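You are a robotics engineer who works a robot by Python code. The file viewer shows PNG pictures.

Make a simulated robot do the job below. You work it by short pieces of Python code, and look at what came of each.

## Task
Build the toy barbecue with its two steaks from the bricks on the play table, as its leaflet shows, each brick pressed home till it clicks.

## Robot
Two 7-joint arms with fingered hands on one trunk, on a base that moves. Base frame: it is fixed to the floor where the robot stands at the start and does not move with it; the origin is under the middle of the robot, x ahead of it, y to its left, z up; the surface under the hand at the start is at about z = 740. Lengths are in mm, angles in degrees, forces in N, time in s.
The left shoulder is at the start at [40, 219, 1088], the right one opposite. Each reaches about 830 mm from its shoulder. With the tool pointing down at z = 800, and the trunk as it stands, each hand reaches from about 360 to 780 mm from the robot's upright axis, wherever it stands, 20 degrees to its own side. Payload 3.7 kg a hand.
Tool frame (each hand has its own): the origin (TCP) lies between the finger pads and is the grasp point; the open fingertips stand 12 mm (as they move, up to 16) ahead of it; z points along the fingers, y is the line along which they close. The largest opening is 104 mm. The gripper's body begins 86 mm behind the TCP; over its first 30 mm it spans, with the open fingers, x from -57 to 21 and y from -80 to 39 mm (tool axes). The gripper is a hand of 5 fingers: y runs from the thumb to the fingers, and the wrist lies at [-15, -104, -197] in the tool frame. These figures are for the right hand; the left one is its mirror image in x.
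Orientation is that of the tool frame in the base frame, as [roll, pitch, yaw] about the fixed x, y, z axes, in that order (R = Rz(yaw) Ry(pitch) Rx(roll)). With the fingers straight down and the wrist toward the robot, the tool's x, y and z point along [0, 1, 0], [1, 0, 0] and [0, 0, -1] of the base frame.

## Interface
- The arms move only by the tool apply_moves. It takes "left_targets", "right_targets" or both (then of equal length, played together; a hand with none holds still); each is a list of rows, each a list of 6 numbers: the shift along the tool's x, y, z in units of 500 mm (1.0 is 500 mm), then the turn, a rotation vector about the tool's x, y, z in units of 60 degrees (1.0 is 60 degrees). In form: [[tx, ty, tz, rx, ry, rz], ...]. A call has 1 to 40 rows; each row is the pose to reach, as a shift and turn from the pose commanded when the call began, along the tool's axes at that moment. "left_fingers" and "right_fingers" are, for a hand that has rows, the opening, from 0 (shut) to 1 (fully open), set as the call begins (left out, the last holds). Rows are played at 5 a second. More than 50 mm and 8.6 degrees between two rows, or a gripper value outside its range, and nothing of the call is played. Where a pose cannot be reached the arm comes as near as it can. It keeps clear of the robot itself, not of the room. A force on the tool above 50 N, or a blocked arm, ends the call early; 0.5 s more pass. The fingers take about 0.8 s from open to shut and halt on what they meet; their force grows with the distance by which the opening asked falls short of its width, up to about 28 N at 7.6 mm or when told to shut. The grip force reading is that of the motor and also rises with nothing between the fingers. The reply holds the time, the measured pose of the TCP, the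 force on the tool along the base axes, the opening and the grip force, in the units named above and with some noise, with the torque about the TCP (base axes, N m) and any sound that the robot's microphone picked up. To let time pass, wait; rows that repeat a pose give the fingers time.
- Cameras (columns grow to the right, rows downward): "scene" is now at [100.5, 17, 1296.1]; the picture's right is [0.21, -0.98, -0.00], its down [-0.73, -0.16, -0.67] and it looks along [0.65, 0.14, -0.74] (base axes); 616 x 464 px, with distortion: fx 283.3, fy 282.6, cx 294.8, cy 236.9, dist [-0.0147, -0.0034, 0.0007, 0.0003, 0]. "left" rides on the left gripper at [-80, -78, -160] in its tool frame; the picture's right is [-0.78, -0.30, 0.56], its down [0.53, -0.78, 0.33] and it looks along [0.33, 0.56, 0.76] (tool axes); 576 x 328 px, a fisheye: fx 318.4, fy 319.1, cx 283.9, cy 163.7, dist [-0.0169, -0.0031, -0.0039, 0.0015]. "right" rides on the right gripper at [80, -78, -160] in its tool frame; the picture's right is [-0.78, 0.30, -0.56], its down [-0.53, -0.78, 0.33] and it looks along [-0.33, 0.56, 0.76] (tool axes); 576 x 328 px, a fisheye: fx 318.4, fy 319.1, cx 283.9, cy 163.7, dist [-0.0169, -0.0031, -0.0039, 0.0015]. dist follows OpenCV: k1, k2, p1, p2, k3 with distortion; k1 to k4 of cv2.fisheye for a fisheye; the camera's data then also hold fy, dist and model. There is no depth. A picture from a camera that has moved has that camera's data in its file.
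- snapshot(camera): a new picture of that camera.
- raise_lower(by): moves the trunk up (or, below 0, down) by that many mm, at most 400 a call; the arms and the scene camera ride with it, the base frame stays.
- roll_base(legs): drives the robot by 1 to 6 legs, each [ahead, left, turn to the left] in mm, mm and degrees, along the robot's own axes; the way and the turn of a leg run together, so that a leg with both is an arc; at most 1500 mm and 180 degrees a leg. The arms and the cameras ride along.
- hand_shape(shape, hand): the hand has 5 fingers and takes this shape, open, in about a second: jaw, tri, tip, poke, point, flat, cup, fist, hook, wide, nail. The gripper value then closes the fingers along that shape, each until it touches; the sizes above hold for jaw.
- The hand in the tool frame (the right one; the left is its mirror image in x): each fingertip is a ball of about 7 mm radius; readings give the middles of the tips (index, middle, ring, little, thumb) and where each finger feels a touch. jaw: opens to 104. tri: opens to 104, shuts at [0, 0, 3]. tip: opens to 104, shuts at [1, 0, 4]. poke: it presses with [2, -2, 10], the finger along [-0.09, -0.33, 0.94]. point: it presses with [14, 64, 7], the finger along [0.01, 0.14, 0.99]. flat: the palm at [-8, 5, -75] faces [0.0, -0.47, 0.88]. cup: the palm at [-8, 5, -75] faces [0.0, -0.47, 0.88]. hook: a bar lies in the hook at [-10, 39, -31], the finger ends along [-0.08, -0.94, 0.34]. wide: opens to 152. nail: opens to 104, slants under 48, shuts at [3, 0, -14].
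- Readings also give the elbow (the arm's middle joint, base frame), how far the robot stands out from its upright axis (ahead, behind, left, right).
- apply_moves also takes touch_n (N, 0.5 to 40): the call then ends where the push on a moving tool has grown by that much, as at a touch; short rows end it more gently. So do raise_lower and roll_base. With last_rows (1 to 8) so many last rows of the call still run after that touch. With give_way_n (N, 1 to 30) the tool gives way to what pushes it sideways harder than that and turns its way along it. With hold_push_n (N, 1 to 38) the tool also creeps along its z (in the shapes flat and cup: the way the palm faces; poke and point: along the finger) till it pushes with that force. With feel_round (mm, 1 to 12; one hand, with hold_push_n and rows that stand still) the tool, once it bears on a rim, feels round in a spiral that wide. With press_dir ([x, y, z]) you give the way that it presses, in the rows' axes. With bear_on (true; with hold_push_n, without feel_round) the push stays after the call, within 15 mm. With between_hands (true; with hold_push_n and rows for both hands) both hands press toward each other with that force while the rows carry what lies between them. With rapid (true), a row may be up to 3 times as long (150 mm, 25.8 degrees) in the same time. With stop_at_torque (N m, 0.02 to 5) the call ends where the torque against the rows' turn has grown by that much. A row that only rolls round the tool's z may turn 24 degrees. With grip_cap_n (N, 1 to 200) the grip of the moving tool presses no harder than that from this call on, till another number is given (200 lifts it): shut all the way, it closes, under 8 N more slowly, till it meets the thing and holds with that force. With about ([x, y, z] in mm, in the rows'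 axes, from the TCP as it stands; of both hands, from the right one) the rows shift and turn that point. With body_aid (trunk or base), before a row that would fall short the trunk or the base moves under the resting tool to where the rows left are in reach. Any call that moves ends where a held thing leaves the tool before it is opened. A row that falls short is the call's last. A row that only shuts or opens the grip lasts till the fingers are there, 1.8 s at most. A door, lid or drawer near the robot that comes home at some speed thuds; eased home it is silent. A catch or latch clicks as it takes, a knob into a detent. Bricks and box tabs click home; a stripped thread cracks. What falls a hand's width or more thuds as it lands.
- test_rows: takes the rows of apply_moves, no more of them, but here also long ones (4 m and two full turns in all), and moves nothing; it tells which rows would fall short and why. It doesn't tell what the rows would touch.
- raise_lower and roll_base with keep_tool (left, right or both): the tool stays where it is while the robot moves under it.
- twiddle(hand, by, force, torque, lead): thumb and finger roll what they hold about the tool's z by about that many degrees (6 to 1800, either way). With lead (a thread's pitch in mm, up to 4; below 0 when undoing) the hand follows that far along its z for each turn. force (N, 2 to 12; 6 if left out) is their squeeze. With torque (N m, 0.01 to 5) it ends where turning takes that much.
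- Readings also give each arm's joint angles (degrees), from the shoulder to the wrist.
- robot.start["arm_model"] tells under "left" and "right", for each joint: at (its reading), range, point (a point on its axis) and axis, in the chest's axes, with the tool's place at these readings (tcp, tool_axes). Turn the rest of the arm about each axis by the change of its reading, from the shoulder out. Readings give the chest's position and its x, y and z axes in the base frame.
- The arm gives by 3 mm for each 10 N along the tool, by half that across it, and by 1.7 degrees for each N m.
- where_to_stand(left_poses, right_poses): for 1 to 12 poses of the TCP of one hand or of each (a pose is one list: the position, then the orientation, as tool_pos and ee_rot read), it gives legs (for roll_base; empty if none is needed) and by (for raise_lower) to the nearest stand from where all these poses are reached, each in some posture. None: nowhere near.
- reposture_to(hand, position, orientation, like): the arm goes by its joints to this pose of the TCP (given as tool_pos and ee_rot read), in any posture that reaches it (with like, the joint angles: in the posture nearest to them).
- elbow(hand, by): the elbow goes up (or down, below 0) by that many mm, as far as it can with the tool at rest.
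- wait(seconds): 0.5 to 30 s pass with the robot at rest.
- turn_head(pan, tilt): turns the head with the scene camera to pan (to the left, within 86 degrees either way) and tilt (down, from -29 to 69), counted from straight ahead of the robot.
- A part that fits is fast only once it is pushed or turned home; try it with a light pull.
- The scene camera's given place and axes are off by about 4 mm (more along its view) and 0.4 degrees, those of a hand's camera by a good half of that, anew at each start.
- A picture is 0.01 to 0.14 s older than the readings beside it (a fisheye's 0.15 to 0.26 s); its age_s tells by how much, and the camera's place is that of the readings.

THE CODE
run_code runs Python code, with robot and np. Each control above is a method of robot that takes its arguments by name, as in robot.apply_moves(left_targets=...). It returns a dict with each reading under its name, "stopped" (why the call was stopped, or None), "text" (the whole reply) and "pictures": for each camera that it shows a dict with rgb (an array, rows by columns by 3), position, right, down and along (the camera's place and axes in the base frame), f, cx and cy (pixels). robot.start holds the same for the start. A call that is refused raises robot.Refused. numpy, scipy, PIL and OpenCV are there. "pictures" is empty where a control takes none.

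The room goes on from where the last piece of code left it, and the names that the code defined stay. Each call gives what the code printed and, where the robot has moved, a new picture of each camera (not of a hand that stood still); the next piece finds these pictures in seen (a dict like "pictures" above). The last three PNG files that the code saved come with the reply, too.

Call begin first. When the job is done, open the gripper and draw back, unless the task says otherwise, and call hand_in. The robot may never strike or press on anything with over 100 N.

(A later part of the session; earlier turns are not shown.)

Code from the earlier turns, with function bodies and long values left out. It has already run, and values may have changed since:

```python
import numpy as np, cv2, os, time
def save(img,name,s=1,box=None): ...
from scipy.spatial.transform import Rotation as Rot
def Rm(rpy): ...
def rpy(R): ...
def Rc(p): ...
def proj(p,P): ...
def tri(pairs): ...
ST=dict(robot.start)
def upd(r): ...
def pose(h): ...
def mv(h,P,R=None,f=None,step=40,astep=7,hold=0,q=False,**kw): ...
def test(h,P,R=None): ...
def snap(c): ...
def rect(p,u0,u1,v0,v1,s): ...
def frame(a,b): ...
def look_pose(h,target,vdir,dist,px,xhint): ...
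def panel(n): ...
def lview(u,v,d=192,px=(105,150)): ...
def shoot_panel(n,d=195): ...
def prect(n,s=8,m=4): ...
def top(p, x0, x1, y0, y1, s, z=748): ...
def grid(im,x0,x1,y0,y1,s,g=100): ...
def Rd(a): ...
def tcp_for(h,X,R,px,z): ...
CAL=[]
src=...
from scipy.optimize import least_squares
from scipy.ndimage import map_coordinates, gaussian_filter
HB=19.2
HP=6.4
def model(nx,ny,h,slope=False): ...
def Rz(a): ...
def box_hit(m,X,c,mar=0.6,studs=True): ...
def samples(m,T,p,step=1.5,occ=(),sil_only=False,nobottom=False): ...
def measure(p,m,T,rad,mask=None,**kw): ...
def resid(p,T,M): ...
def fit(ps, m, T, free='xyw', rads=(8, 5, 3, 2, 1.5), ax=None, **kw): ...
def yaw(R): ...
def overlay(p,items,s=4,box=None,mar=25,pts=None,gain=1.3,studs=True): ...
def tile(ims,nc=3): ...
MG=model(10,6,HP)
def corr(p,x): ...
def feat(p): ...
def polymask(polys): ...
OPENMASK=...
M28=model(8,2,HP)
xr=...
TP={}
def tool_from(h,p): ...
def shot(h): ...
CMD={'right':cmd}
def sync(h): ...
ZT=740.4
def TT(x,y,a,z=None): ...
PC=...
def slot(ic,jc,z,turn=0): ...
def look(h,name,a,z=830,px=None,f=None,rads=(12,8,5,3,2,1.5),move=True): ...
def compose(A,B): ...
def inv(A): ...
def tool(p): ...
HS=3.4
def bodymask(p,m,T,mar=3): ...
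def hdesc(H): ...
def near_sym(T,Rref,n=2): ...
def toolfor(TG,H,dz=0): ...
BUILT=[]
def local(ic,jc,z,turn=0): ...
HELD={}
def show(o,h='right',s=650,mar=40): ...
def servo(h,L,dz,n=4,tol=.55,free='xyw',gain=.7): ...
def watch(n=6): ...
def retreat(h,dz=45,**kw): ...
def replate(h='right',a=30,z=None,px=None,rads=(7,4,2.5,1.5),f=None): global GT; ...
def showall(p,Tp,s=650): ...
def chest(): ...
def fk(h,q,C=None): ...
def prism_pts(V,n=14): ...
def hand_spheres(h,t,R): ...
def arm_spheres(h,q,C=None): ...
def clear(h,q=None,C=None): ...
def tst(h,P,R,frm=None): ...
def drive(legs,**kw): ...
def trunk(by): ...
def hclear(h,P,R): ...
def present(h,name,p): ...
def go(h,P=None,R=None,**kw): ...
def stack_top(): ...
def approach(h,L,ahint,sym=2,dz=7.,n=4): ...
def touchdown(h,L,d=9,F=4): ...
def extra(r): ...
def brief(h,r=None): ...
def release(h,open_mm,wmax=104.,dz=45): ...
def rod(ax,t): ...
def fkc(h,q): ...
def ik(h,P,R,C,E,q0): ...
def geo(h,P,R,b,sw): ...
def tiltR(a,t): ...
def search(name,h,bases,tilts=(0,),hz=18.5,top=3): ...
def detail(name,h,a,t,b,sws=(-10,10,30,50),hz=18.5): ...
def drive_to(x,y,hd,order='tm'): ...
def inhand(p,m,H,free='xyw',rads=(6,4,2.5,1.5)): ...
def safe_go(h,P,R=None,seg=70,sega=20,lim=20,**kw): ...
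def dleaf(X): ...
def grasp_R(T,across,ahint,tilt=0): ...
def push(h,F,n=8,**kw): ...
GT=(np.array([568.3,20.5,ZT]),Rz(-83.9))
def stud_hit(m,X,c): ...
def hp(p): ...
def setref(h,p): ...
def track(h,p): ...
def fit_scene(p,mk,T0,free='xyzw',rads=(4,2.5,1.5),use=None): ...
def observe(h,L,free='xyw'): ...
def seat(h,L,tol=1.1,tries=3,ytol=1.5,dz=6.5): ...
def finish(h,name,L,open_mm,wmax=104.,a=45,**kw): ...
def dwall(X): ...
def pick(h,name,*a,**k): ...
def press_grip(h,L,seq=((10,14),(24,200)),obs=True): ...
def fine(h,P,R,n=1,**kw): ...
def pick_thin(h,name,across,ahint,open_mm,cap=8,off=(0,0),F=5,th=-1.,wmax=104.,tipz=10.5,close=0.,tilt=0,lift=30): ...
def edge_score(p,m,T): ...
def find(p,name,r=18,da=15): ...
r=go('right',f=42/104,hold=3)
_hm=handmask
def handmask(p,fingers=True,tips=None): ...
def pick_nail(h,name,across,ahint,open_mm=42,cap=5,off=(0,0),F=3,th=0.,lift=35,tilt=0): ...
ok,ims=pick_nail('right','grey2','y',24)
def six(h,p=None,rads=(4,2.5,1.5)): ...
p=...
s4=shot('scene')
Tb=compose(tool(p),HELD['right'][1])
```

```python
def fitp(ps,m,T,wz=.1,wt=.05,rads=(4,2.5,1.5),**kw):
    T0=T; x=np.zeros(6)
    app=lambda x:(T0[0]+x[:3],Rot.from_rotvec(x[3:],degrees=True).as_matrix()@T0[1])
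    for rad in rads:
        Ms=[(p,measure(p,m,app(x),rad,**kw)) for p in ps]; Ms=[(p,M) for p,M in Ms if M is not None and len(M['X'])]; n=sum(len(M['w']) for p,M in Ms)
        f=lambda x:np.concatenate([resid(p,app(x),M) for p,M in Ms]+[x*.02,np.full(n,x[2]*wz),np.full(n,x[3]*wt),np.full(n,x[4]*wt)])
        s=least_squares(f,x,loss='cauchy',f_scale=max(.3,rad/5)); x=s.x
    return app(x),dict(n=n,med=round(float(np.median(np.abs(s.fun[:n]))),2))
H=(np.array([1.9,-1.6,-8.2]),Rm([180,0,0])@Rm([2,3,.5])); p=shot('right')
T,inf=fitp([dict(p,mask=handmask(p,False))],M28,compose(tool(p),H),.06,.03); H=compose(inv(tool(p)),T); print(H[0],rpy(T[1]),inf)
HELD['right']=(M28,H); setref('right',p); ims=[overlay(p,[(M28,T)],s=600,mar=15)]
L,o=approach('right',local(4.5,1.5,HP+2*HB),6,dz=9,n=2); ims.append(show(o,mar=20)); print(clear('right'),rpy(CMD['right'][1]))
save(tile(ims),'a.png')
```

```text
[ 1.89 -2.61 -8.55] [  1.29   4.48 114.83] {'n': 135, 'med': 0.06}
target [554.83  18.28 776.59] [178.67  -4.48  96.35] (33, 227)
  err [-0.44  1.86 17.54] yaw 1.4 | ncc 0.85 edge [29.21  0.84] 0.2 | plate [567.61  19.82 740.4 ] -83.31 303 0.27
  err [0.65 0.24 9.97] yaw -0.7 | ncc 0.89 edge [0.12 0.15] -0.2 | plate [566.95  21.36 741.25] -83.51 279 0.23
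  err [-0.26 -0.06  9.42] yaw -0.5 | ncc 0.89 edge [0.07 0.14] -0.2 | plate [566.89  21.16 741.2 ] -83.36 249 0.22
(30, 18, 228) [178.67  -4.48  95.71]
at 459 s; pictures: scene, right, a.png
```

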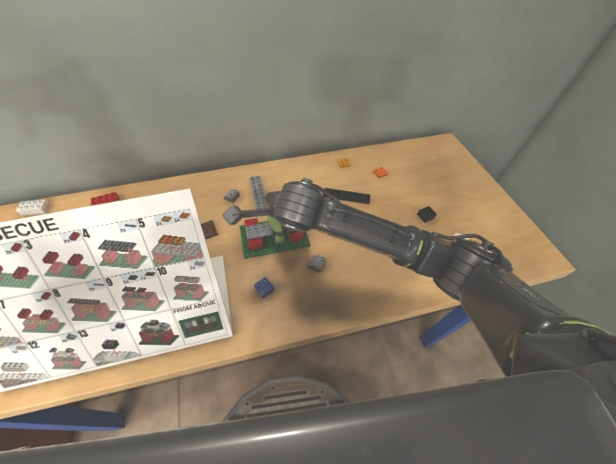

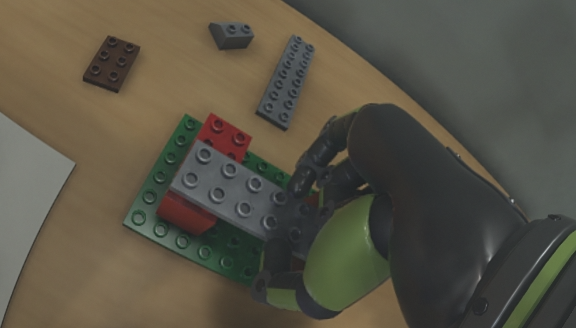

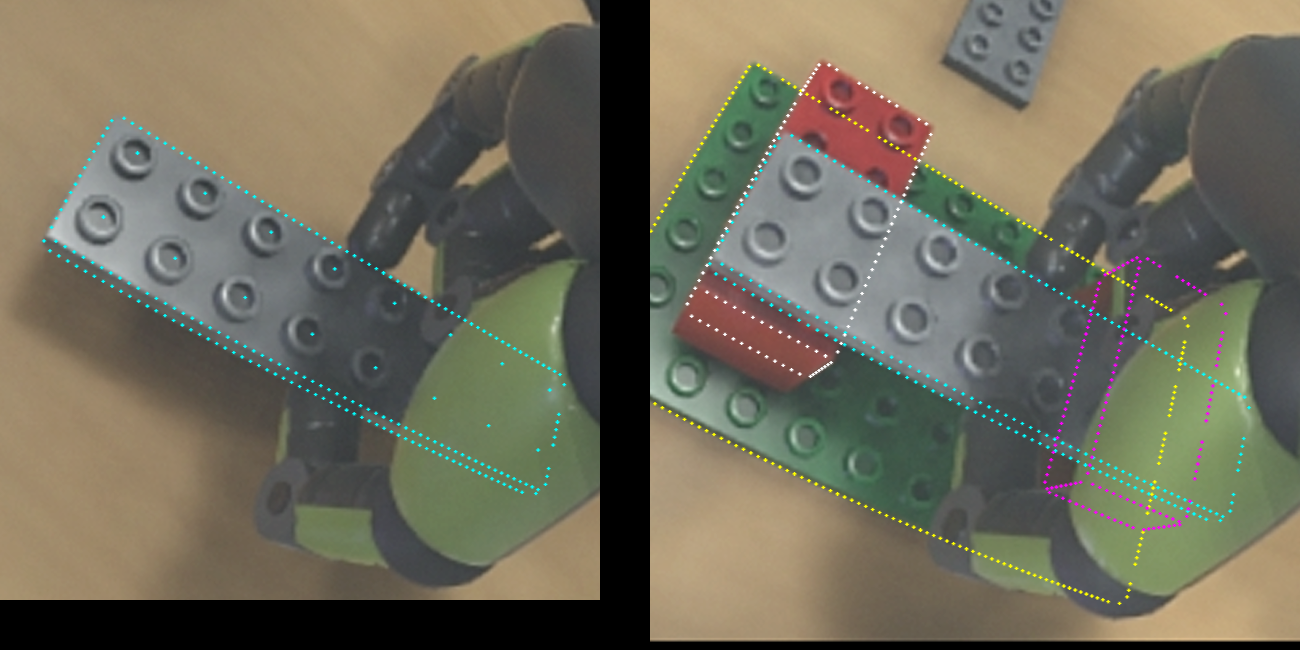

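```python
def observe_rest(h,L,z=3.2,m=None,p=None,T0=None,rads=(3,2,1.5),held=True):
    m=m or HELD[h][0]; p=p or shot(h); Tb=compose(tool(p),HELD[h][1]) if held else (T0 or compose(GT,L))
    Tp,inf2=fit_scene(p,handmask(p)|bodymask(p,m,Tb,4),GT); TG=compose(Tp,L)
    T=(np.r_[Tb[0][:2],TG[0][2]+z],Rz(yaw(Tb[1])))
    T,inf=fit([dict(p,mask=handmask(p,not held))],m,T,'xyw',rads=rads,occ=[(mm,compose(Tp,l)) for n,mm,l in BUILT if l[0][2]+mm['h']>L[0][2]+1]); d=T[0]-TG[0]; rv=np.array([0,0,yaw(T[1]@TG[1].T)])
    print('  rest err',Tp[1].T@d,'yaw %.1f'%rv[2],inf['n'],inf['med'],'| plate',Tp[0],round(yaw(Tp[1]),2),inf2['med'])
    return dict(p=p,Tb=T,Tp=Tp,d=d,rv=rv,TG=TG)
o=touchdown('right',L,d=11,F=2); o=observe_rest('right',L); save(show(o,mar=10,s=800),'a.png')
```

```text
right t 460.6 pos [555.0, 17.9, 782.8] rot [179.1, -4.3, 95.4] F [0.8, 0.6, 0.7] w 25.4 g 8.3 TOUCH
    right_touch: [[-0.2, 16.6, -8.9], -, -, -, [-0.1, -17.4, -8.7]]
  err [ 0.04 -0.24  6.35] yaw -0.4 | ncc 0.86 edge [-0.39 -0.33] -0.4 | plate [569.28  21.2  739.86] -84.62 268 0.18
  rest err [-0.4   1.04  3.2 ] yaw -0.6 142 0.16 | plate [569.28  21.19 739.85] -84.63 0.17
at 461 s; pictures: scene, a.png
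```

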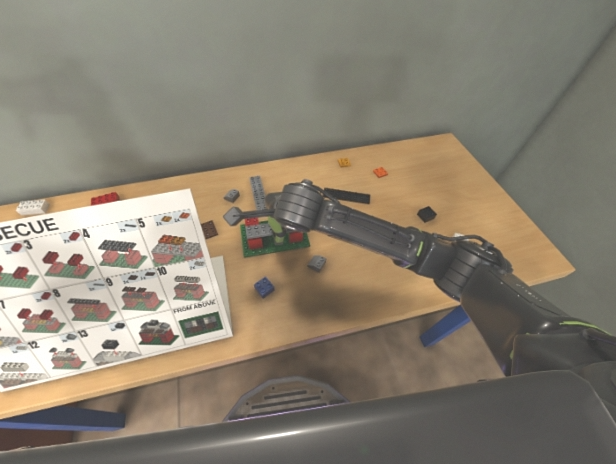

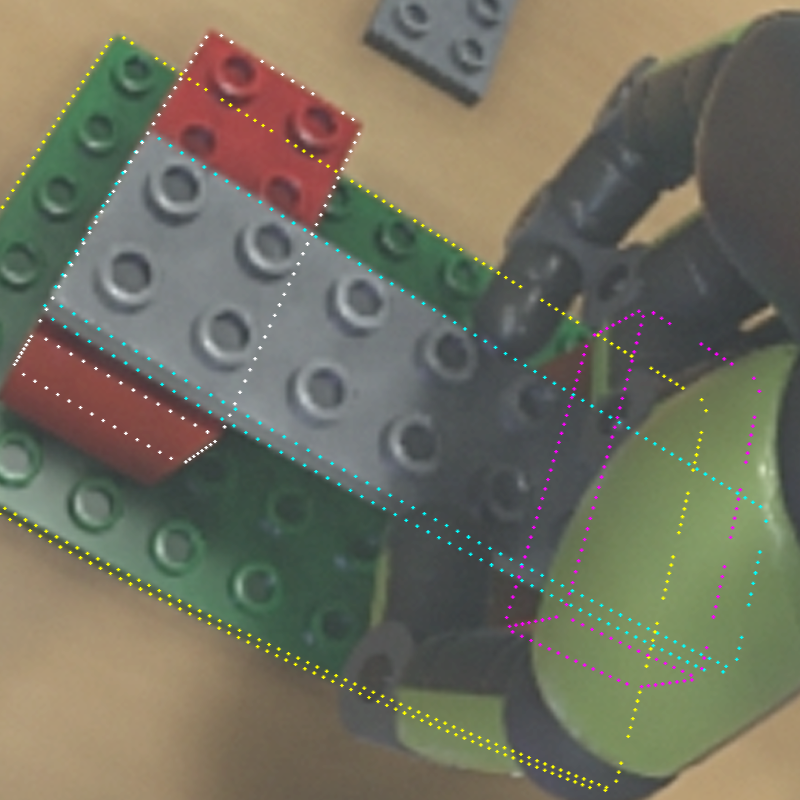

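```python
from scipy.signal import fftconvolve
SP=.25; _g=np.arange(-9,9.01,SP); _GX,_GY=np.meshgrid(_g,_g)
def ringk(radii,sig=.3):
    g=np.arange(-6,6.01,SP); X,Y=np.meshgrid(g,g); r=np.hypot(X,Y)+1e-9; w=sum(np.exp(-.5*((r-a)/sig)**2) for a in radii); w/=w.sum()
    c,s=X/r,Y/r; return w*(c*c-s*s),w*2*c*s
def lum(p):
    if 'lum' not in p: p['lum']=np.log(p['rgb'].astype(np.float32).mean(2)+10)
    return p['lum']
def stud_map(p,T,s,z,K):
    X=np.stack([_GX+s[0],_GY+s[1],np.full_like(_GX,z)],-1).reshape(-1,3); uv=proj(p,X@T[1].T+T[0])
    I=map_coordinates(lum(p),[uv[:,1],uv[:,0]],order=3,mode='nearest',prefilter=False).reshape(_GX.shape); gy,gx=np.gradient(I); n=np.hypot(gx,gy)+.004
    return fftconvolve((gx*gx-gy*gy)/n,K[0],'valid')+fftconvolve(2*gx*gy/n,K[1],'valid')
def peak(S,rad):
    n=S.shape[0]//2; o=(np.arange(S.shape[0])-n)*SP; W=np.where(np.hypot(*np.meshgrid(o,o))<=rad,S,-9); j,i=np.unravel_index(W.argmax(),S.shape)
    if min(i,j)==0 or max(i,j)==S.shape[0]-1 or np.hypot(o[i],o[j])>rad-.3: return None
    f=lambda a,b,c:.5*(a-c)/min(a-2*b+c,-1e-9)
    return np.array([o[i]+SP*f(*S[j,i-1:i+2]),o[j]+SP*f(*S[j-1:j+2,i])]),S[j,i]
cv_=[corr(p,xr) for p in CAL]; G0T=(np.array([565.0,20.6,ZT]),Rz(-83.42)); G0=[fit([dict(p,mask=OPENMASK)],MG,G0T,'xyzw',rads=(2,1.5),sil_only=True)[0] for p in cv_]
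for radii in([2.6],[2.9],[3.2],[3.5],[4.2],[4.5],[4.8],[5.1],[2.9,4.7],[3.1,4.8]):
    K=ringk(radii); res=[]
    for p,T in list(zip(cv_,G0))[1:4]:
        for s_ in MG['st'][::3]:
            k=peak(stud_map(p,T,s_,HP+HS,K),2.5)
            if k:
                v=T[1].T@(p['position']-T[0])-np.r_[s_,HP]; res.append(np.r_[k[0],k[1],v[:2]/v[2]])
    res=np.array(res); dz=(res[:,:2]*res[:,3:]).sum()/(res[:,3:]**2).sum(); e=res[:,:2]-dz*res[:,3:]
    print(radii,len(res),'score %.4f'%res[:,2].mean(),'height %.2f'%(HS-dz),'mean',e.mean(0),'sd',e.std(0))
```

```text
[2.6] 60 score 0.0364 height 3.13 mean [-0.05 -0.13] sd [0.84 0.79]
[2.9] 60 score 0.0389 height 3.41 mean [-0.06 -0.15] sd [0.7 0.7]
[3.2] 60 score 0.0339 height 3.56 mean [-0.12 -0.16] sd [0.61 0.67]
[3.5] 60 score 0.0348 height 1.89 mean [-0.03 -0.08] sd [0.55 0.53]
[4.2] 60 score 0.0320 height 2.71 mean [-0.04  0.09] sd [0.43 0.42]
[4.5] 60 score 0.0285 height 2.67 mean [0.07 0.  ] sd [0.73 0.68]
[4.8] 60 score 0.0285 height 1.46 mean [ 0.02 -0.08] sd [0.77 0.59]
[5.1] 58 score 0.0268 height 1.09 mean [ 0.01 -0.07] sd [0.66 0.61]
[2.9, 4.7] 60 score 0.0307 height 2.39 mean [-0.07 -0.11] sd [0.71 0.7 ]
[3.1, 4.8] 60 score 0.0301 height 2.44 mean [-0.09 -0.15] sd [0.68 0.68]
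at 461 s; pictures: none, as the robot has not moved
```

```python
src2=src[src.index('def measure'):src.index('def resid')].replace("g=np.linalg.norm(pr[:,6:]-pr[:,:-6],axis=2); og=o[3:-3]",
"""g=np.linalg.norm(pr[:,6:]-pr[:,:-6],axis=2); og=o[3:-3]
    if 'pol' in m:
        sg=np.sign(((uv-proj(p,t))*n).sum(1)); gp=np.maximum(((pr[:,6:]-pr[:,:-6])@m['pol'])*sg[:,None],0); g=np.where(S[:,6:7]>.9,gp,g)""")
exec(src2); MG['pol']=np.array([.8,.6,0.])
for p in cv_:
    T,inf=fit([dict(p,mask=OPENMASK)],MG,G0T,'xyzw',rads=(4,2,1.5),sil_only=True); print(T[0],round(yaw(T[1]),2),inf['med'])
p=o['p']
for y0 in(-83.3,-84.6):
    Tp,inf=fit_scene(p,handmask(p)|bodymask(p,M28,o['Tb'],4),(GT[0],Rz(y0))); print(Tp[0],yaw(Tp[1]),inf)
o=observe_rest('right',L)
s4=shot('scene')
save(tile([overlay(o['p'],[],s=6,box=(115,105,265,255)),overlay(s4,[],s=10,box=(235,195,325,285))]),'a.png')
```

```text
[564.52  20.9  741.56] -83.18 0.05
[564.97  20.58 740.65] -83.38 0.07
[564.84  20.33 740.91] -83.42 0.12
[564.98  20.67 740.98] -83.52 0.2
[565.01  20.15 740.81] -83.5 0.13
[564.71  20.24 741.8 ] -83.36 0.09
[569.18  21.25 739.96] -84.68132205576924 {'n': 263, 'med': 0.14}
[569.18  21.25 739.96] -84.68136800177277 {'n': 263, 'med': 0.14}
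  rest err [-0.33  1.1   3.2 ] yaw -0.5 142 0.16 | plate [569.16  21.24 739.98] -84.71 0.16
at 461 s; pictures: a.png
```

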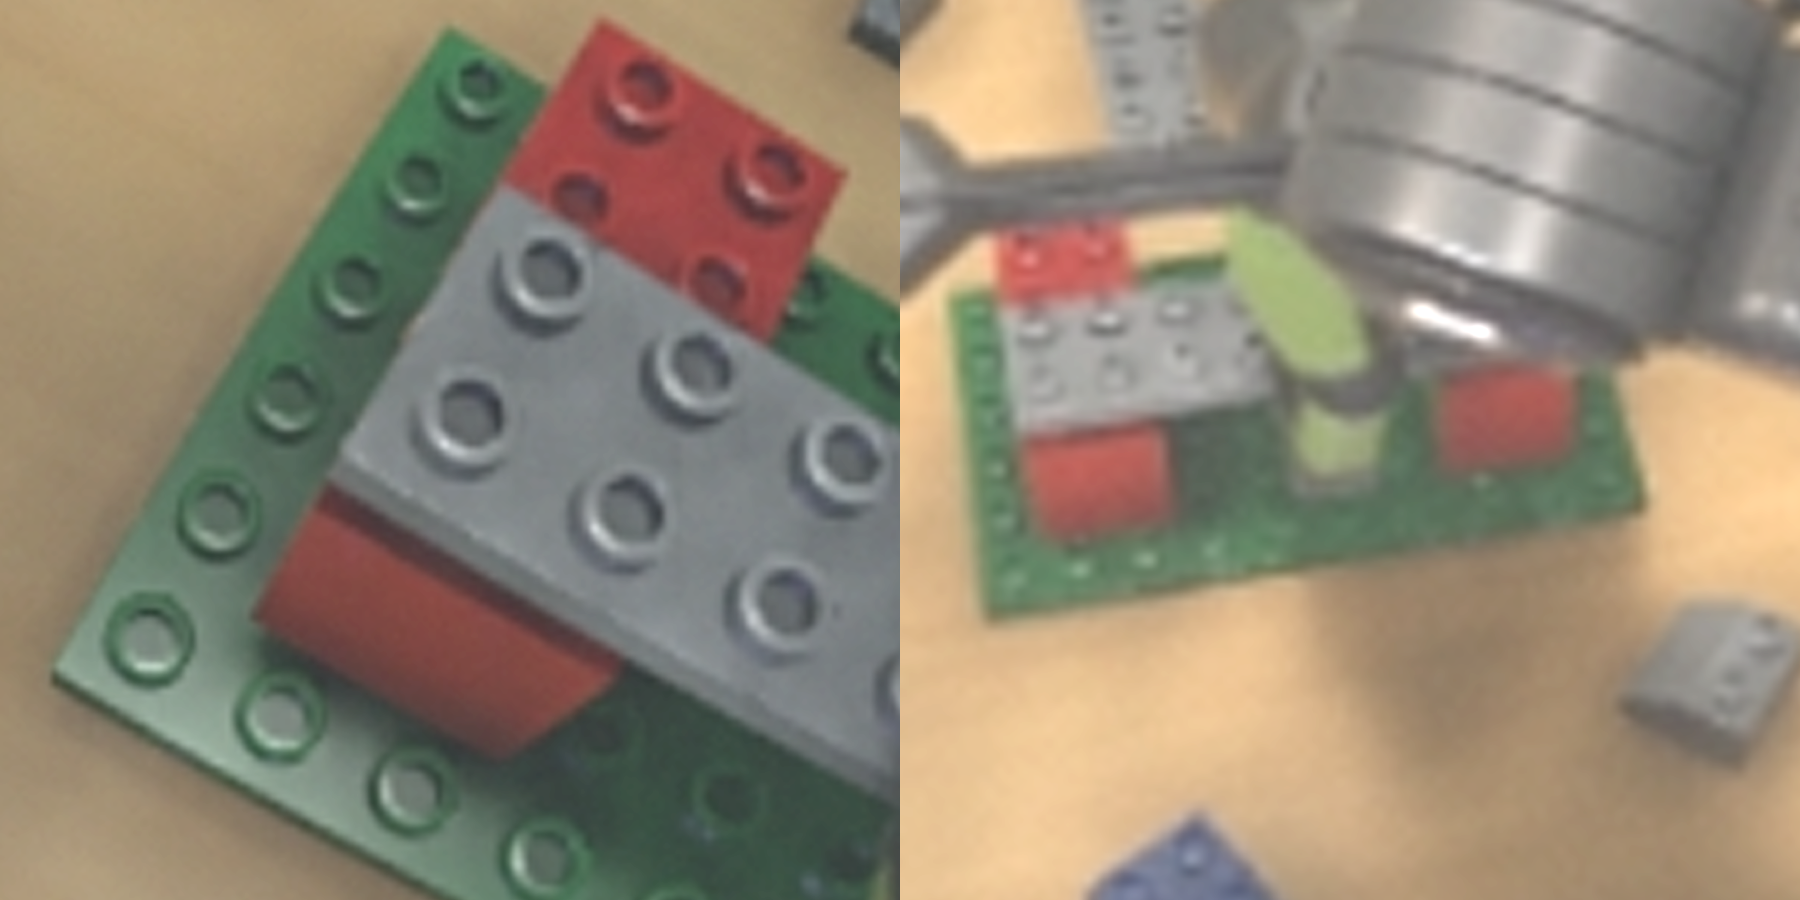

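```python
GT=(np.r_[o['Tp'][0][:2],ZT],o['Tp'][1])
for F in(3,5):
    r=push('right',F,n=7); o=observe('right',L); o=observe_rest('right',L)
    T,inf=fitp([dict(o['p'],mask=handmask(o['p'],False))],M28,o['Tb'],.03,.02); print('   free',o['Tp'][1].T@(T[0]-o['TG'][0]),rpy(o['TG'][1].T@T[1]),inf)
s4=shot('scene')
save(tile([overlay(o['p'],[],s=4,box=(115,105,335,305)),overlay(s4,[],s=8,box=(235,195,325,285))]),'a.png')
```

```text
push 3 z [554.9, 17.9, 782.6] 782.2 F [0.0, 1.0, 2.7] T [-0.03, -0.01, 0.0]  right_touch: [[0.6, 16.2, -8.6], -, -, -, [-0.3, -15.9, -8.4]]
  err [0.07 0.04 5.97] yaw -0.5 | ncc 0.86 edge [-0.42 -0.28] -0.4 | plate [569.09  21.32 740.03] -84.72 267 0.15
  rest err [-0.36  1.13  3.2 ] yaw -0.7 142 0.16 | plate [569.09  21.3  740.01] -84.72 0.16
   free [-0.35  0.53  4.35] [ 0.19 -0.84 -0.38] {'n': 136, 'med': 0.05}
 push 5 z [555.3, 17.9, 782.5] 782.8 F [-0.7, -0.5, 4.7] T [0.01, -0.01, -0.01]  right_touch: [[0.5, 16.5, -9.2], -, -, -, [-0.1, -16.1, -8.4]]
  err [0.13 0.13 6.04] yaw -0.4 | ncc 0.86 edge [-0.44 -0.34] -0.5 | plate [568.1   21.5  740.62] -84.87 269 0.19
  rest err [-0.26  1.27  3.2 ] yaw -0.6 142 0.16 | plate [568.08  21.51 740.62] -84.89 0.17
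   free [-0.25  0.49  4.64] [ 0.29 -0.79 -0.36] {'n': 132, 'med': 0.05}
at 464 s; pictures: scene, a.png
```

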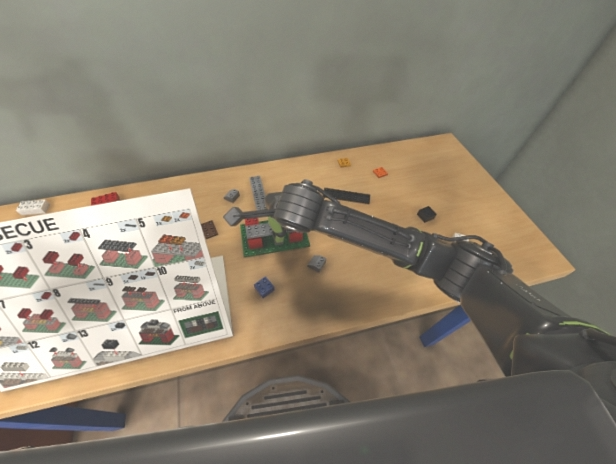

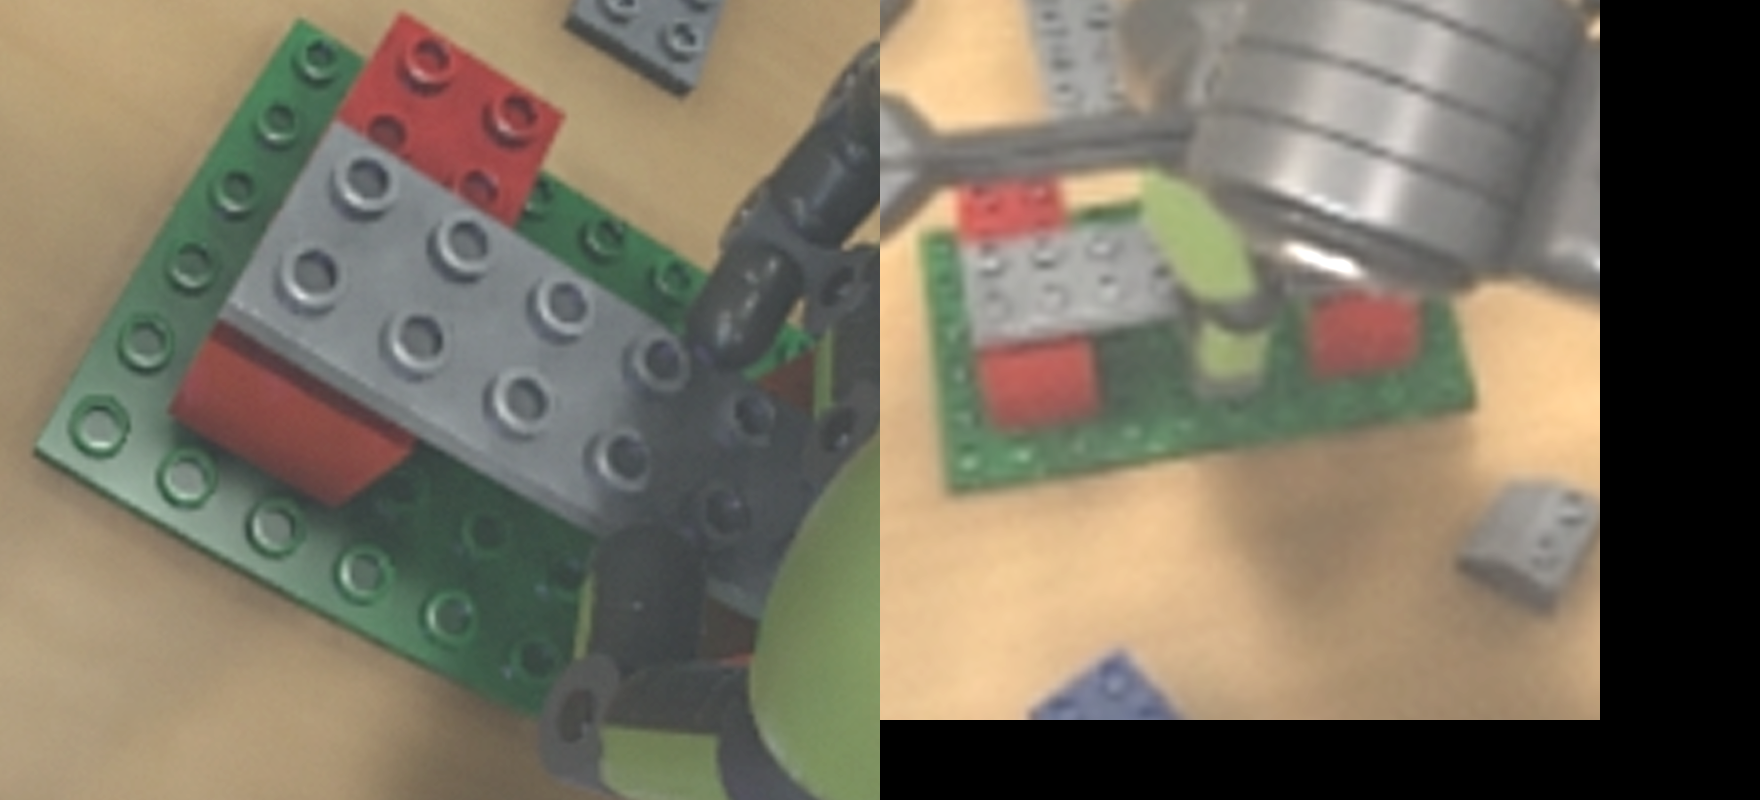

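```python
push('right',1.5,n=4); go('right',f=42/104,hold=3,q=True); retreat('right',30,q=True)
def inspect(m,L,z=3.2,views=((30,(165,150)),),h='right',zt=None):
    global GT
    ims=[]
    for a,px in views:
        R=Rd(a); TG=compose(GT,L); go(h,tcp_for(h,TG[0],R,px,zt or stack_top()+45),R,hold=3,q=True)
        o=observe_rest(h,L,z,m=m,held=False,rads=(5,3,2,1.5)); GT=(np.r_[o['Tp'][0][:2],ZT],o['Tp'][1])
        T,inf=fitp([dict(o['p'],mask=handmask(o['p']))],m,o['Tb'],.02,.01); print('   free',o['Tp'][1].T@(T[0]-o['TG'][0]),rpy(o['TG'][1].T@T[1]),inf)
        ims.append(overlay(o['p'],[(m,o['Tb'])],s=600,mar=18))
    return o,ims
o,ims=inspect(M28,L,views=((25,(175,150)),(80,(175,150)))); save(tile(ims),'a.png')
```

```text
push 1.5 z [555.0, 17.8, 782.5] 782.8 F [0.3, 0.3, 0.7] T [0.05, -0.01, 0.01]  right_touch: [[-0.5, 15.0, -9.0], -, -, -, [-0.3, -16.1, -8.3]]
  rest err [-0.14  0.24  3.2 ] yaw -0.0 279 0.14 | plate [567.79  20.56 739.47] -85.02 0.13
   free [-0.26  0.24  3.49] [-1.61  0.74 -0.32] {'n': 276, 'med': 0.08}
  rest err [-1.32 -0.27  3.2 ] yaw -0.1 204 0.09 | plate [570.99  20.03 740.57] -85.1 0.15
   free [-1.26 -0.21  2.94] [-0.61  0.57 -0.21] {'n': 201, 'med': 0.1}
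at 472 s; pictures: scene, right, a.png
```

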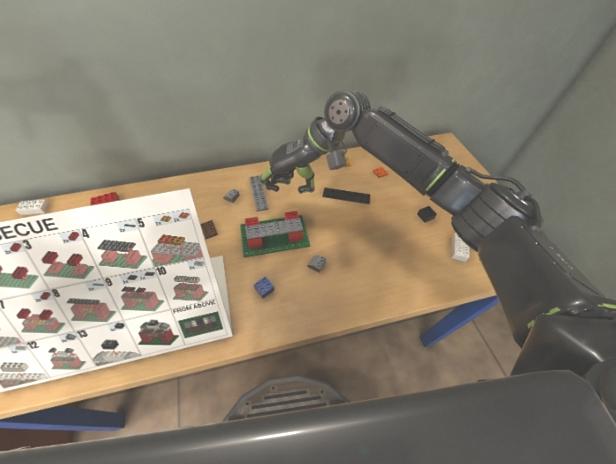

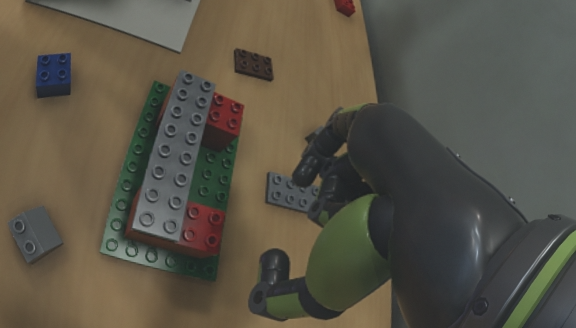

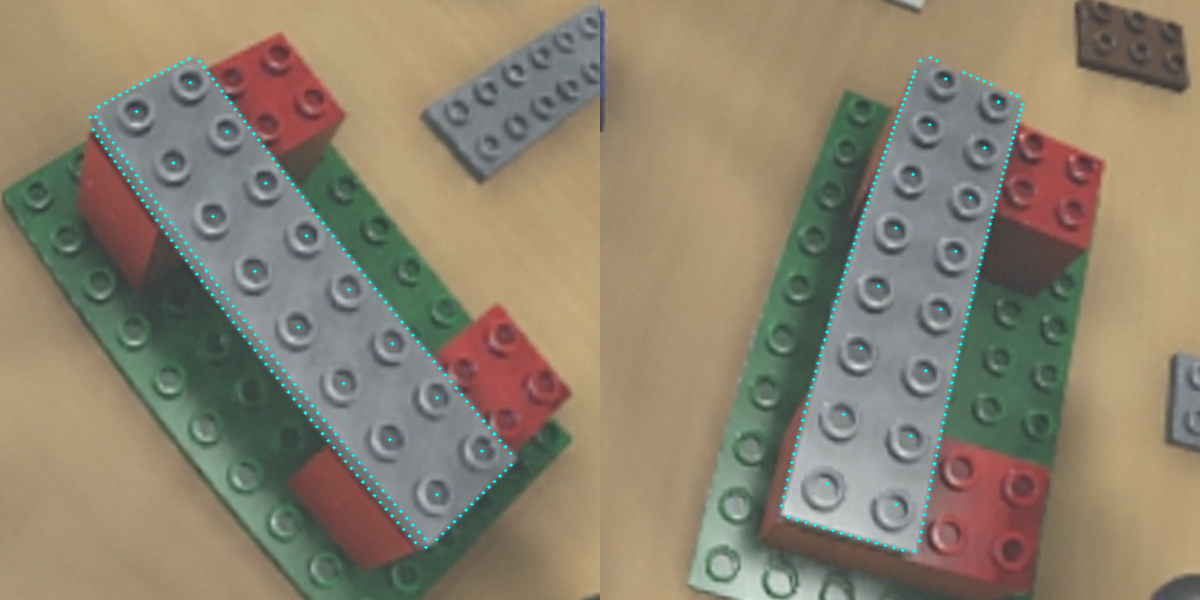

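```python
GT=(np.array([568.8,20.5,ZT]),Rz(-85.05))
def press_top(h,ic,jc,ztop,a,forces=(12,24,35),tilt=0,hover=22,shape='tri'):
    if ST[h+'_shape']!=shape: upd(robot.hand_shape(shape=shape,hand=h)); sync(h)
    X=slot(ic,jc,ztop)[0]; R=tiltR(a,tilt); P=X-R@np.array([0,.5,3.])+[0,0,7+HS]
    zs=max(P[2]+hover,stack_top()+25) 
    if CMD[h][0][2]<zs-2: go(h,np.r_[CMD[h][0][:2],zs],q=True)
    go(h,np.r_[P[:2],zs],R,f=0,grip_cap_n=200,hold=3,q=True); fine(h,P+[0,0,12],R)
    r=go(h,CMD[h][0]-[0,0,20],step=2,touch_n=3,q=True); print('  touch at',TP[h][0]-P)
    n=0
    for F in forces:
        r=push(h,F,n=9); n+=r['text'].count('click')
        if n: break
    push(h,3,n=5); retreat(h,25,q=True); return n
n=press_top('right',4.5,1.5,HP+2*HB+HP,20); print('clicks',n)
go('right',f=.5,q=True)
o,ims=inspect(M28,L,z=0,views=((20,(215,110)),)); save(tile(ims),'a.png')
```

```text
right t 479.7 pos [552.9, 17.9, 808.8] rot [179.8, 0.0, 109.8] F [0.4, 0.1, 1.1] w 0.1 g 28.2 TOUCH
  touch at [-0.48  0.8   2.8 ]
 push 12 z [551.7, 19.4, 808.4] 807.3 F [-0.5, -0.9, 13.0] T [0.0, -0.02, -0.04]  
 push 24 z [554.3, 19.8, 803.3] 803.5 F [-4.0, -1.8, 23.1] T [-0.05, -0.03, -0.05]  
 push 35 z [553.5, 20.0, 801.9] 803.0 F [-3.0, -3.6, 35.0] T [0.03, 0.04, -0.04]  heard: click
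 push 3 z [549.9, 19.2, 803.9] 802.8 F [0.4, 0.6, 4.0] T [0.04, -0.01, 0.03]  
clicks 1
  rest err [-0.31  0.01  0.  ] yaw 0.0 246 0.09 | plate [566.56  17.87 740.73] -84.53 0.12
   free [-0.35 -0.32  0.74] [-1.16  0.93 -0.58] {'n': 245, 'med': 0.08}
at 492 s; pictures: scene, right, a.png
```

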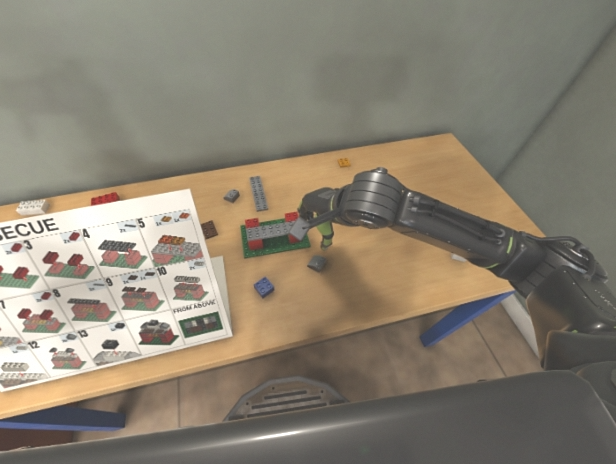

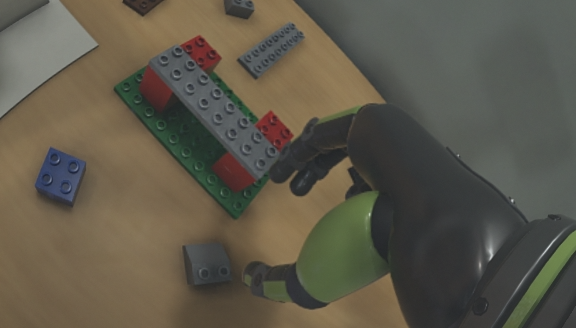

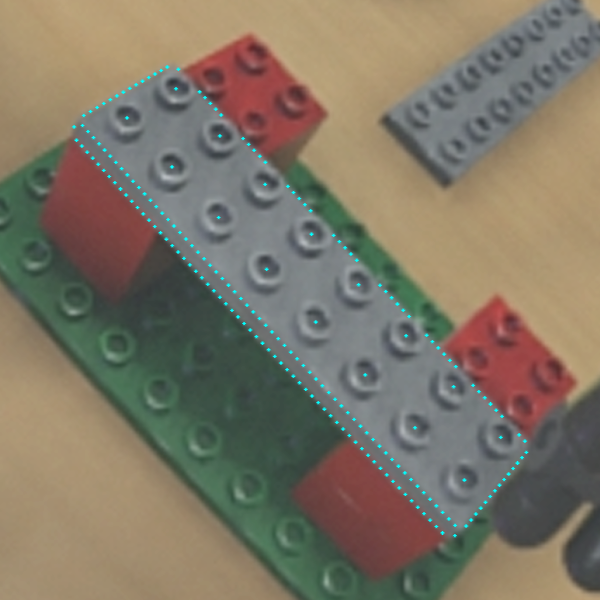

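```python
BUILT.append(('grey2',M28,L))
print(press_top('right',7.5,1.5,HP+2*HB+HP,50,forces=(20,35)))
print(press_top('right',1.5,1.5,HP+2*HB+HP,75,forces=(20,35)))
p,Tp=replate(a=45,f=.5); save(showall(p,Tp),'a.png')
```

```text
right t 497.7 pos [555.4, -30.7, 806.6] rot [179.9, -0.2, 140.0] F [-0.2, 0.7, 1.3] w 0.0 g 27.9 TOUCH
  touch at [0.21 0.01 0.75]
 push 20 z [555.3, -30.2, 804.7] 806.3 F [0.6, 0.4, 20.9] T [0.1, 0.12, 0.01]  right_touch: [[5.8, -0.4, 5.2], -, -, -, -]
 push 35 z [556.8, -27.5, 803.6] 804.1 F [-2.1, -1.2, 34.9] T [0.06, 0.22, 0.02]  right_touch: [[6.0, -2.3, 3.8], -, -, -, -]
 push 3 z [555.4, -32.1, 805.1] 805.9 F [-0.7, 0.9, 2.7] T [0.03, 0.01, 0.0]  
0
right t 509.5 pos [546.7, 64.2, 805.4] rot [-179.9, -0.1, 165.1] F [0.3, 0.6, -0.8] w 0.0 g 27.8 TOUCH
  touch at [ 0.34  0.91 -0.1 ]
 push 20 z [546.5, 65.3, 803.6] 804.0 F [-2.7, -4.9, 21.2] T [-0.09, -0.15, -0.06]  
 push 35 z [546.5, 65.5, 803.4] 803.9 F [-3.9, -6.6, 34.8] T [-0.11, -0.16, -0.06]  
 push 3 z [547.5, 64.6, 803.7] 803.3 F [1.8, 1.0, 2.6] T [0.0, -0.04, 0.01]  
0
plate [565.92  18.36 740.83] -84.59 {'n': 768, 'med': 0.16} shift [-0.65  0.49]
at 518 s; pictures: scene, right, a.png
```

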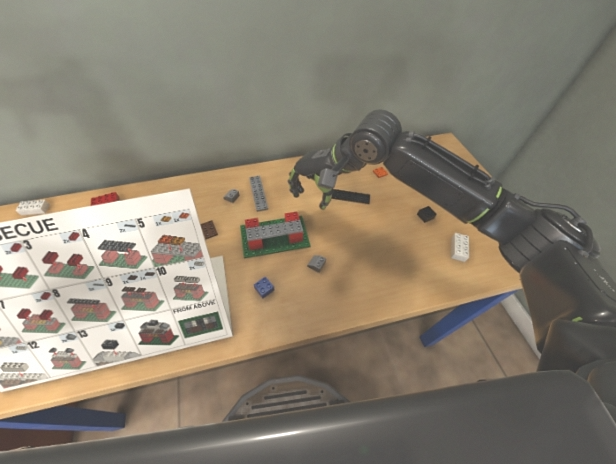

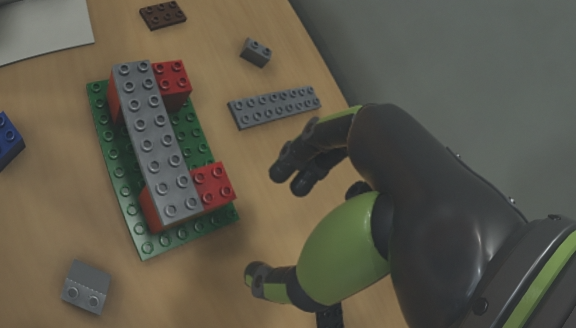

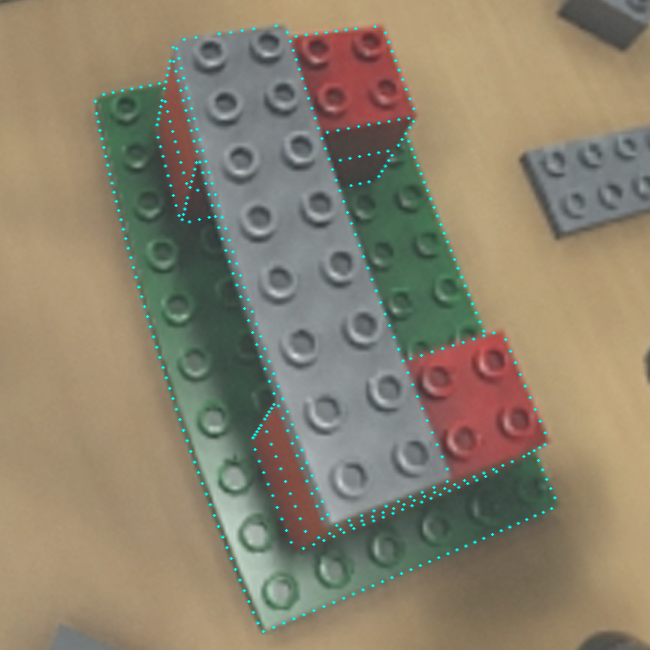

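```python
go('right',[560,-150,900],Rd(45),q=True)
drive_to(160,35,15); upd(robot.turn_head(pan=-10,tilt=56))
upd(robot.hand_shape(shape='tip',hand='right')); sync('right')
T=PC['S1'][1]; R=Rd(60); safe_go('right',tcp_for('right',T[0],R,(200,150),830),R,f=.5)
p=shot('right'); ims=[find(p,'S1',r=9,da=20)]; ims.append(look('right','S1',60,move=False,rads=(3,2))); ims.append(look('right','grey1',60,move=False,rads=(5,3,2)))
save(tile(ims),'a.png')
```

```text
drive clearance leaflet [257 169] wall [458 112]
base [162.5, 31.9, 14.8] t 522.2 None 
safe_go [162, 152] wall 59 [55.7, 38.8, -55.6, 92.5, 65.2, -64.2, -2.0] [513.3, -291.8, 976.5]
find S1 [710.73 125.89 740.4 ] 145.7 0.4 86 0.09
S1 [710.72 125.89 740.4 ] 145.7 moved [-0. -0.  0.] 86 0.08
grey1 [718.42  52.96 740.4 ] 7.4 moved [ 1.12 -0.14  0.  ] 206 0.12
at 526 s; pictures: scene, right, left, a.png
```

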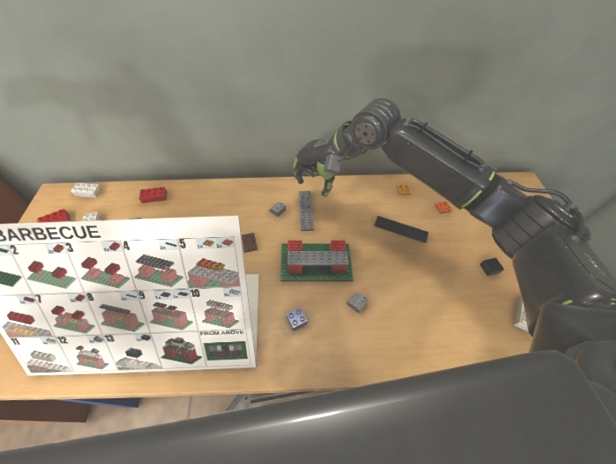

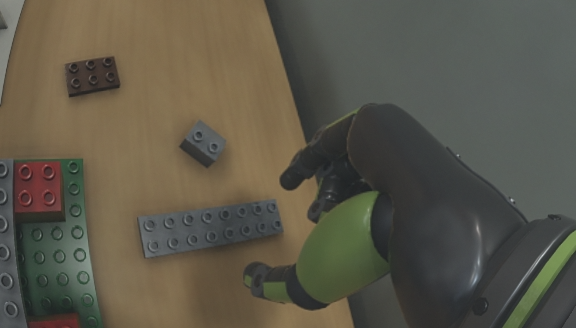

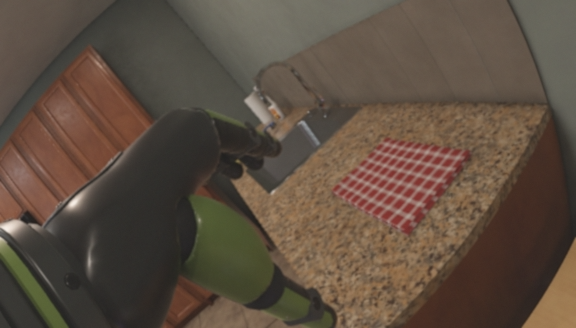

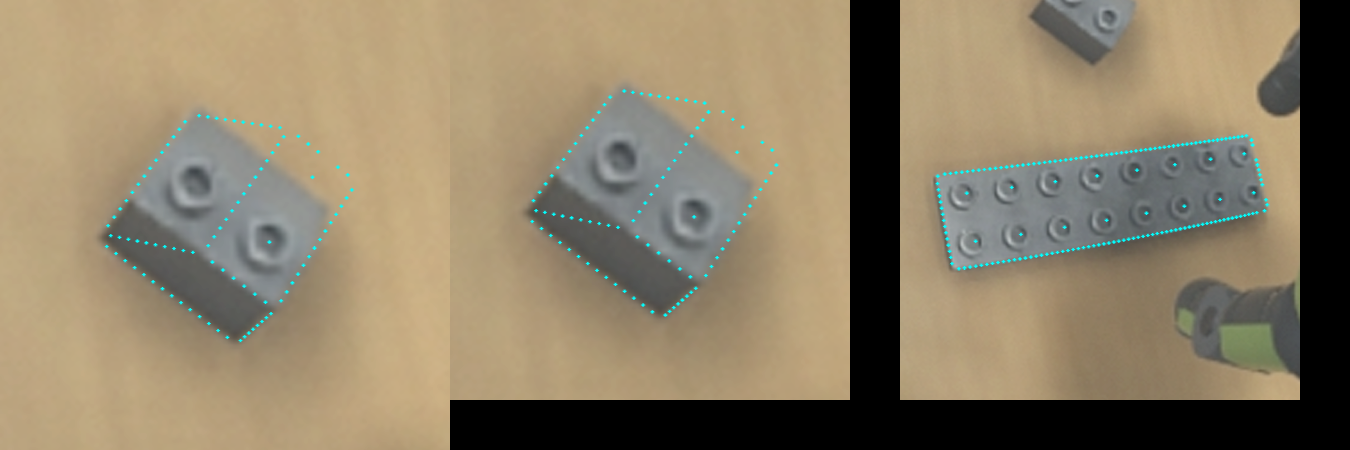

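```python
PC['S1'][1]=(PC['S1'][1][0],Rz(55.7)); ims=[look('right','S1',60,move=False,rads=(4,3,2))]
T=PC['S1'][1]; tst('right',T[0]+[0,0,15],Rd(-34))
safe_go('right',T[0]+[-10,-30,80],Rd(-20))
ok,i2=pick('right','S1','y',-34,14.5,48,cap=10,off=(-4,0),dolook=False); ims+=i2; print(ok,clear('right'))
def put(h,name,x,y,a,open_mm=46,wmax=104.,tilt=None):
    m,H=HELD[h]; c=CMD[h]; R=Rz(a-(yaw(c[1])-90))@c[1]; T=compose((np.zeros(3),R),H); P=np.array([x,y,ZT])-T[0]
    safe_go(h,np.r_[P[:2],max(c[0][2],P[2]+30)],R); go(h,P+[0,0,8],R,step=12,hold=2,q=True)
    r=go(h,P-[0,0,5],R,step=1.5,touch_n=2.5,q=True); p=shot(h); T=compose(tool(p),H); PC[name][1]=TT(T[0][0],T[0][1],yaw(T[1]))
    go(h,f=open_mm/wmax,hold=3,q=True); retreat(h,35,q=True); p=shot(h); T2,ok=present(h,name,p); PC[name][1]=T2
    return overlay(p,[(m,T2)],s=400,mar=25)
if ok:
    safe_go('right',[700,-40,860],Rd(0)); safe_go('right',[560,-200,860],Rd(20))
    ims.append(put('right','S1',500,-190,20))
save(tile(ims,4),'a.png')
```

```text
S1 [710.79 125.87 740.4 ] 55.4 moved [ 0.07 -0.02  0.  ] 119 0.07
every row is in reach
safe_go [115, 100, 90, 68] wall 83 [53.3, 13.1, -58.2, 91.6, 13.7, -108.7, 83.7] [518.0, -154.9, 934.3]
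grasp [708.52 122.58 754.9 ] -34.6 clear (95, 79)
safe_go [65] wall 80 [53.7, 3.3, -59.4, 74.6, 9.1, -109.2, 95.2] [510.0, -103.9, 934.6]
  seen S1 [-0.52  1.34  0.  ] -0.2 115 150 0.17
  seen S1 [-0.05  1.51  0.  ] -0.8 119 150 0.17
right t 536.2 pos [707.2, 125.1, 754.1] rot [-179.9, 0.1, 55.4] F [-0.6, 0.3, 0.0] w 28.7 g 9.8 
    right_touch: [[0.0, 15.4, 4.0], -, -, -, [0.3, -15.3, 3.0]]
right t 538.0 pos [708.9, 125.8, 800.3] rot [-179.9, 0.1, 55.4] F [-0.3, 0.2, -0.1] w 28.7 g 9.4 
    right_touch: [[-0.5, 15.7, 3.8], -, -, -, [-0.5, -15.2, 3.2]]
[754.  754.3 754.1 754.9] H [ 2.61  1.14 13.9 ] [-0.13 -0.18 -0.91] 76 0.21
True (60, 15, 81)
safe_go [77, 118, 142] wall 91 [48.5, 41.9, -48.3, 114.6, 30.9, -96.4, 63.1] [491.3, -311.7, 959.4]
safe_go [148, 176, 214, 263] wall 244 [22.5, 105.5, -45.4, 142.3, 45.3, -41.1, 63.0] [319.3, -472.7, 1183.9]
right t 546.1 pos [552.4, -199.7, 861.1] rot [179.9, -0.2, 109.8] F [0.2, -0.1, -0.2] w 28.2 g 9.9 
    right_touch: [[0.2, 16.6, 3.5], -, -, -, [-1.3, -15.5, 3.3]] | right hand out of reach, approached as far as the arm can: row 1 (row 1: joint 4 at its end (1 is at the shoulder); short by 11.0 mm and 0.0 degrees)
safe_go [263] wall 253 [23.0, 106.6, -47.2, 143.9, 43.0, -40.7, 65.1] [314.1, -469.0, 1187.5]
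right t 546.8 pos [548.0, -200.4, 849.2] rot [-179.8, -0.3, 110.2] F [0.1, 0.4, -0.5] w 27.7 g 9.9 
    right_touch: [[0.4, 16.7, 2.8], -, -, -, [0.1, -16.0, 2.7]] | right hand out of reach, approached as far as the arm can: row 2 (row 2: joint 4 at its end (1 is at the shoulder); short by 12.0 mm and 0.0 degrees)
Traceback (most recent call last):
  File "code76", line 14, in <module>
    ims.append(put('right','S1',500,-190,20))
               ~~~^^^^^^^^^^^^^^^^^^^^^^^^^^
  File "code76", line 9, in put
    r=go(h,P-[0,0,5],R,step=1.5,touch_n=2.5,q=True); p=shot(h); T=compose(tool(p),H); PC[name][1]=TT(T[0][0],T[0][1],yaw(T[1]))
  File "code44", line 7, in go
    return _go(h,P,R,**kw)
  File "code22", line 12, in go
    assert len(rows)<=40,len(rows)
           ^^^^^^^^^^^^^
AssertionError: 76
at 547 s; pictures: scene, right
```

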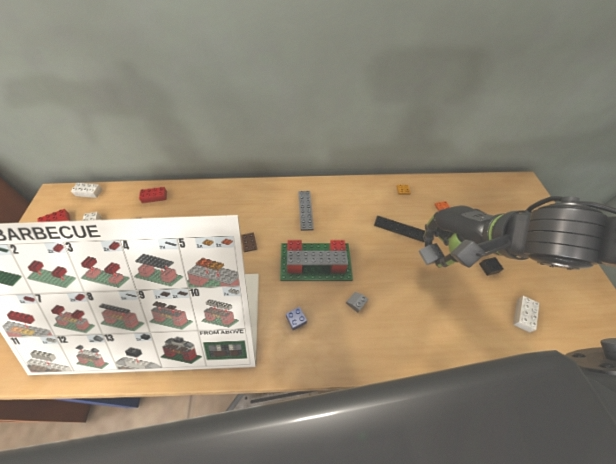

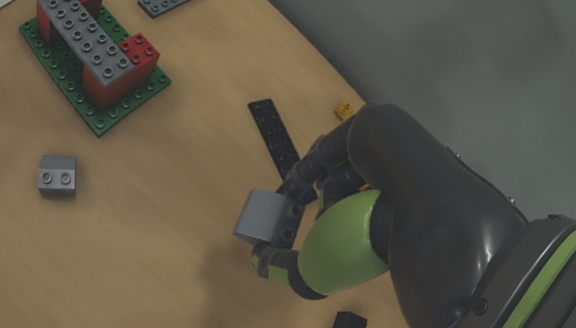

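```python
def safe_go(h,P,R=None,seg=70,sega=20,lim=20,**kw):
    c=CMD[h]; R=c[1] if R is None else R; P=np.array(P,float); rv=Rot.from_matrix(c[1].T@R).as_rotvec()
    n=max(1,int(np.ceil(max(np.linalg.norm(P-c[0])/seg,np.degrees(np.linalg.norm(rv))/sega)))); out=[]
    for i in range(1,n+1):
        r=go(h,c[0]+(P-c[0])*i/n,c[1]@Rot.from_rotvec(rv*i/n).as_matrix(),q=True,hold=(2 if i==n else 0),**kw); cl=clear(h); out.append(cl[0])
        if cl[0]<lim or r['stopped'] or 'out of reach' in r['text']: raise RuntimeError(f'clear {cl} {r["stopped"]} {extra(r)}')
    print('safe_go',min(out),'wall',cl[2],np.round(ST[h+'_joint angles']).astype(int).tolist())
safe_go('right',[585,-250,800],Rd(25))
im=put('right','S1',580,-260,25); save(im,'a.png')
```

```text
safe_go 291 wall 225 [16, 104, -52, 128, 41, -24, 54]
safe_go 326 wall 231 [17, 106, -55, 128, 39, -20, 55]
right t 553.7 pos [580.7, -260.8, 753.6] rot [180.0, 0.2, 115.2] F [0.5, -1.0, 1.9] w 28.1 g 10.2 TOUCH
    right_touch: [[-0.1, 16.2, 4.0], -, -, -, [0.0, -14.9, 2.6]]
  seen S1 [0.23 0.33 0.  ] 0.8 131 150 0.29
at 557 s; pictures: scene, right, a.png
```

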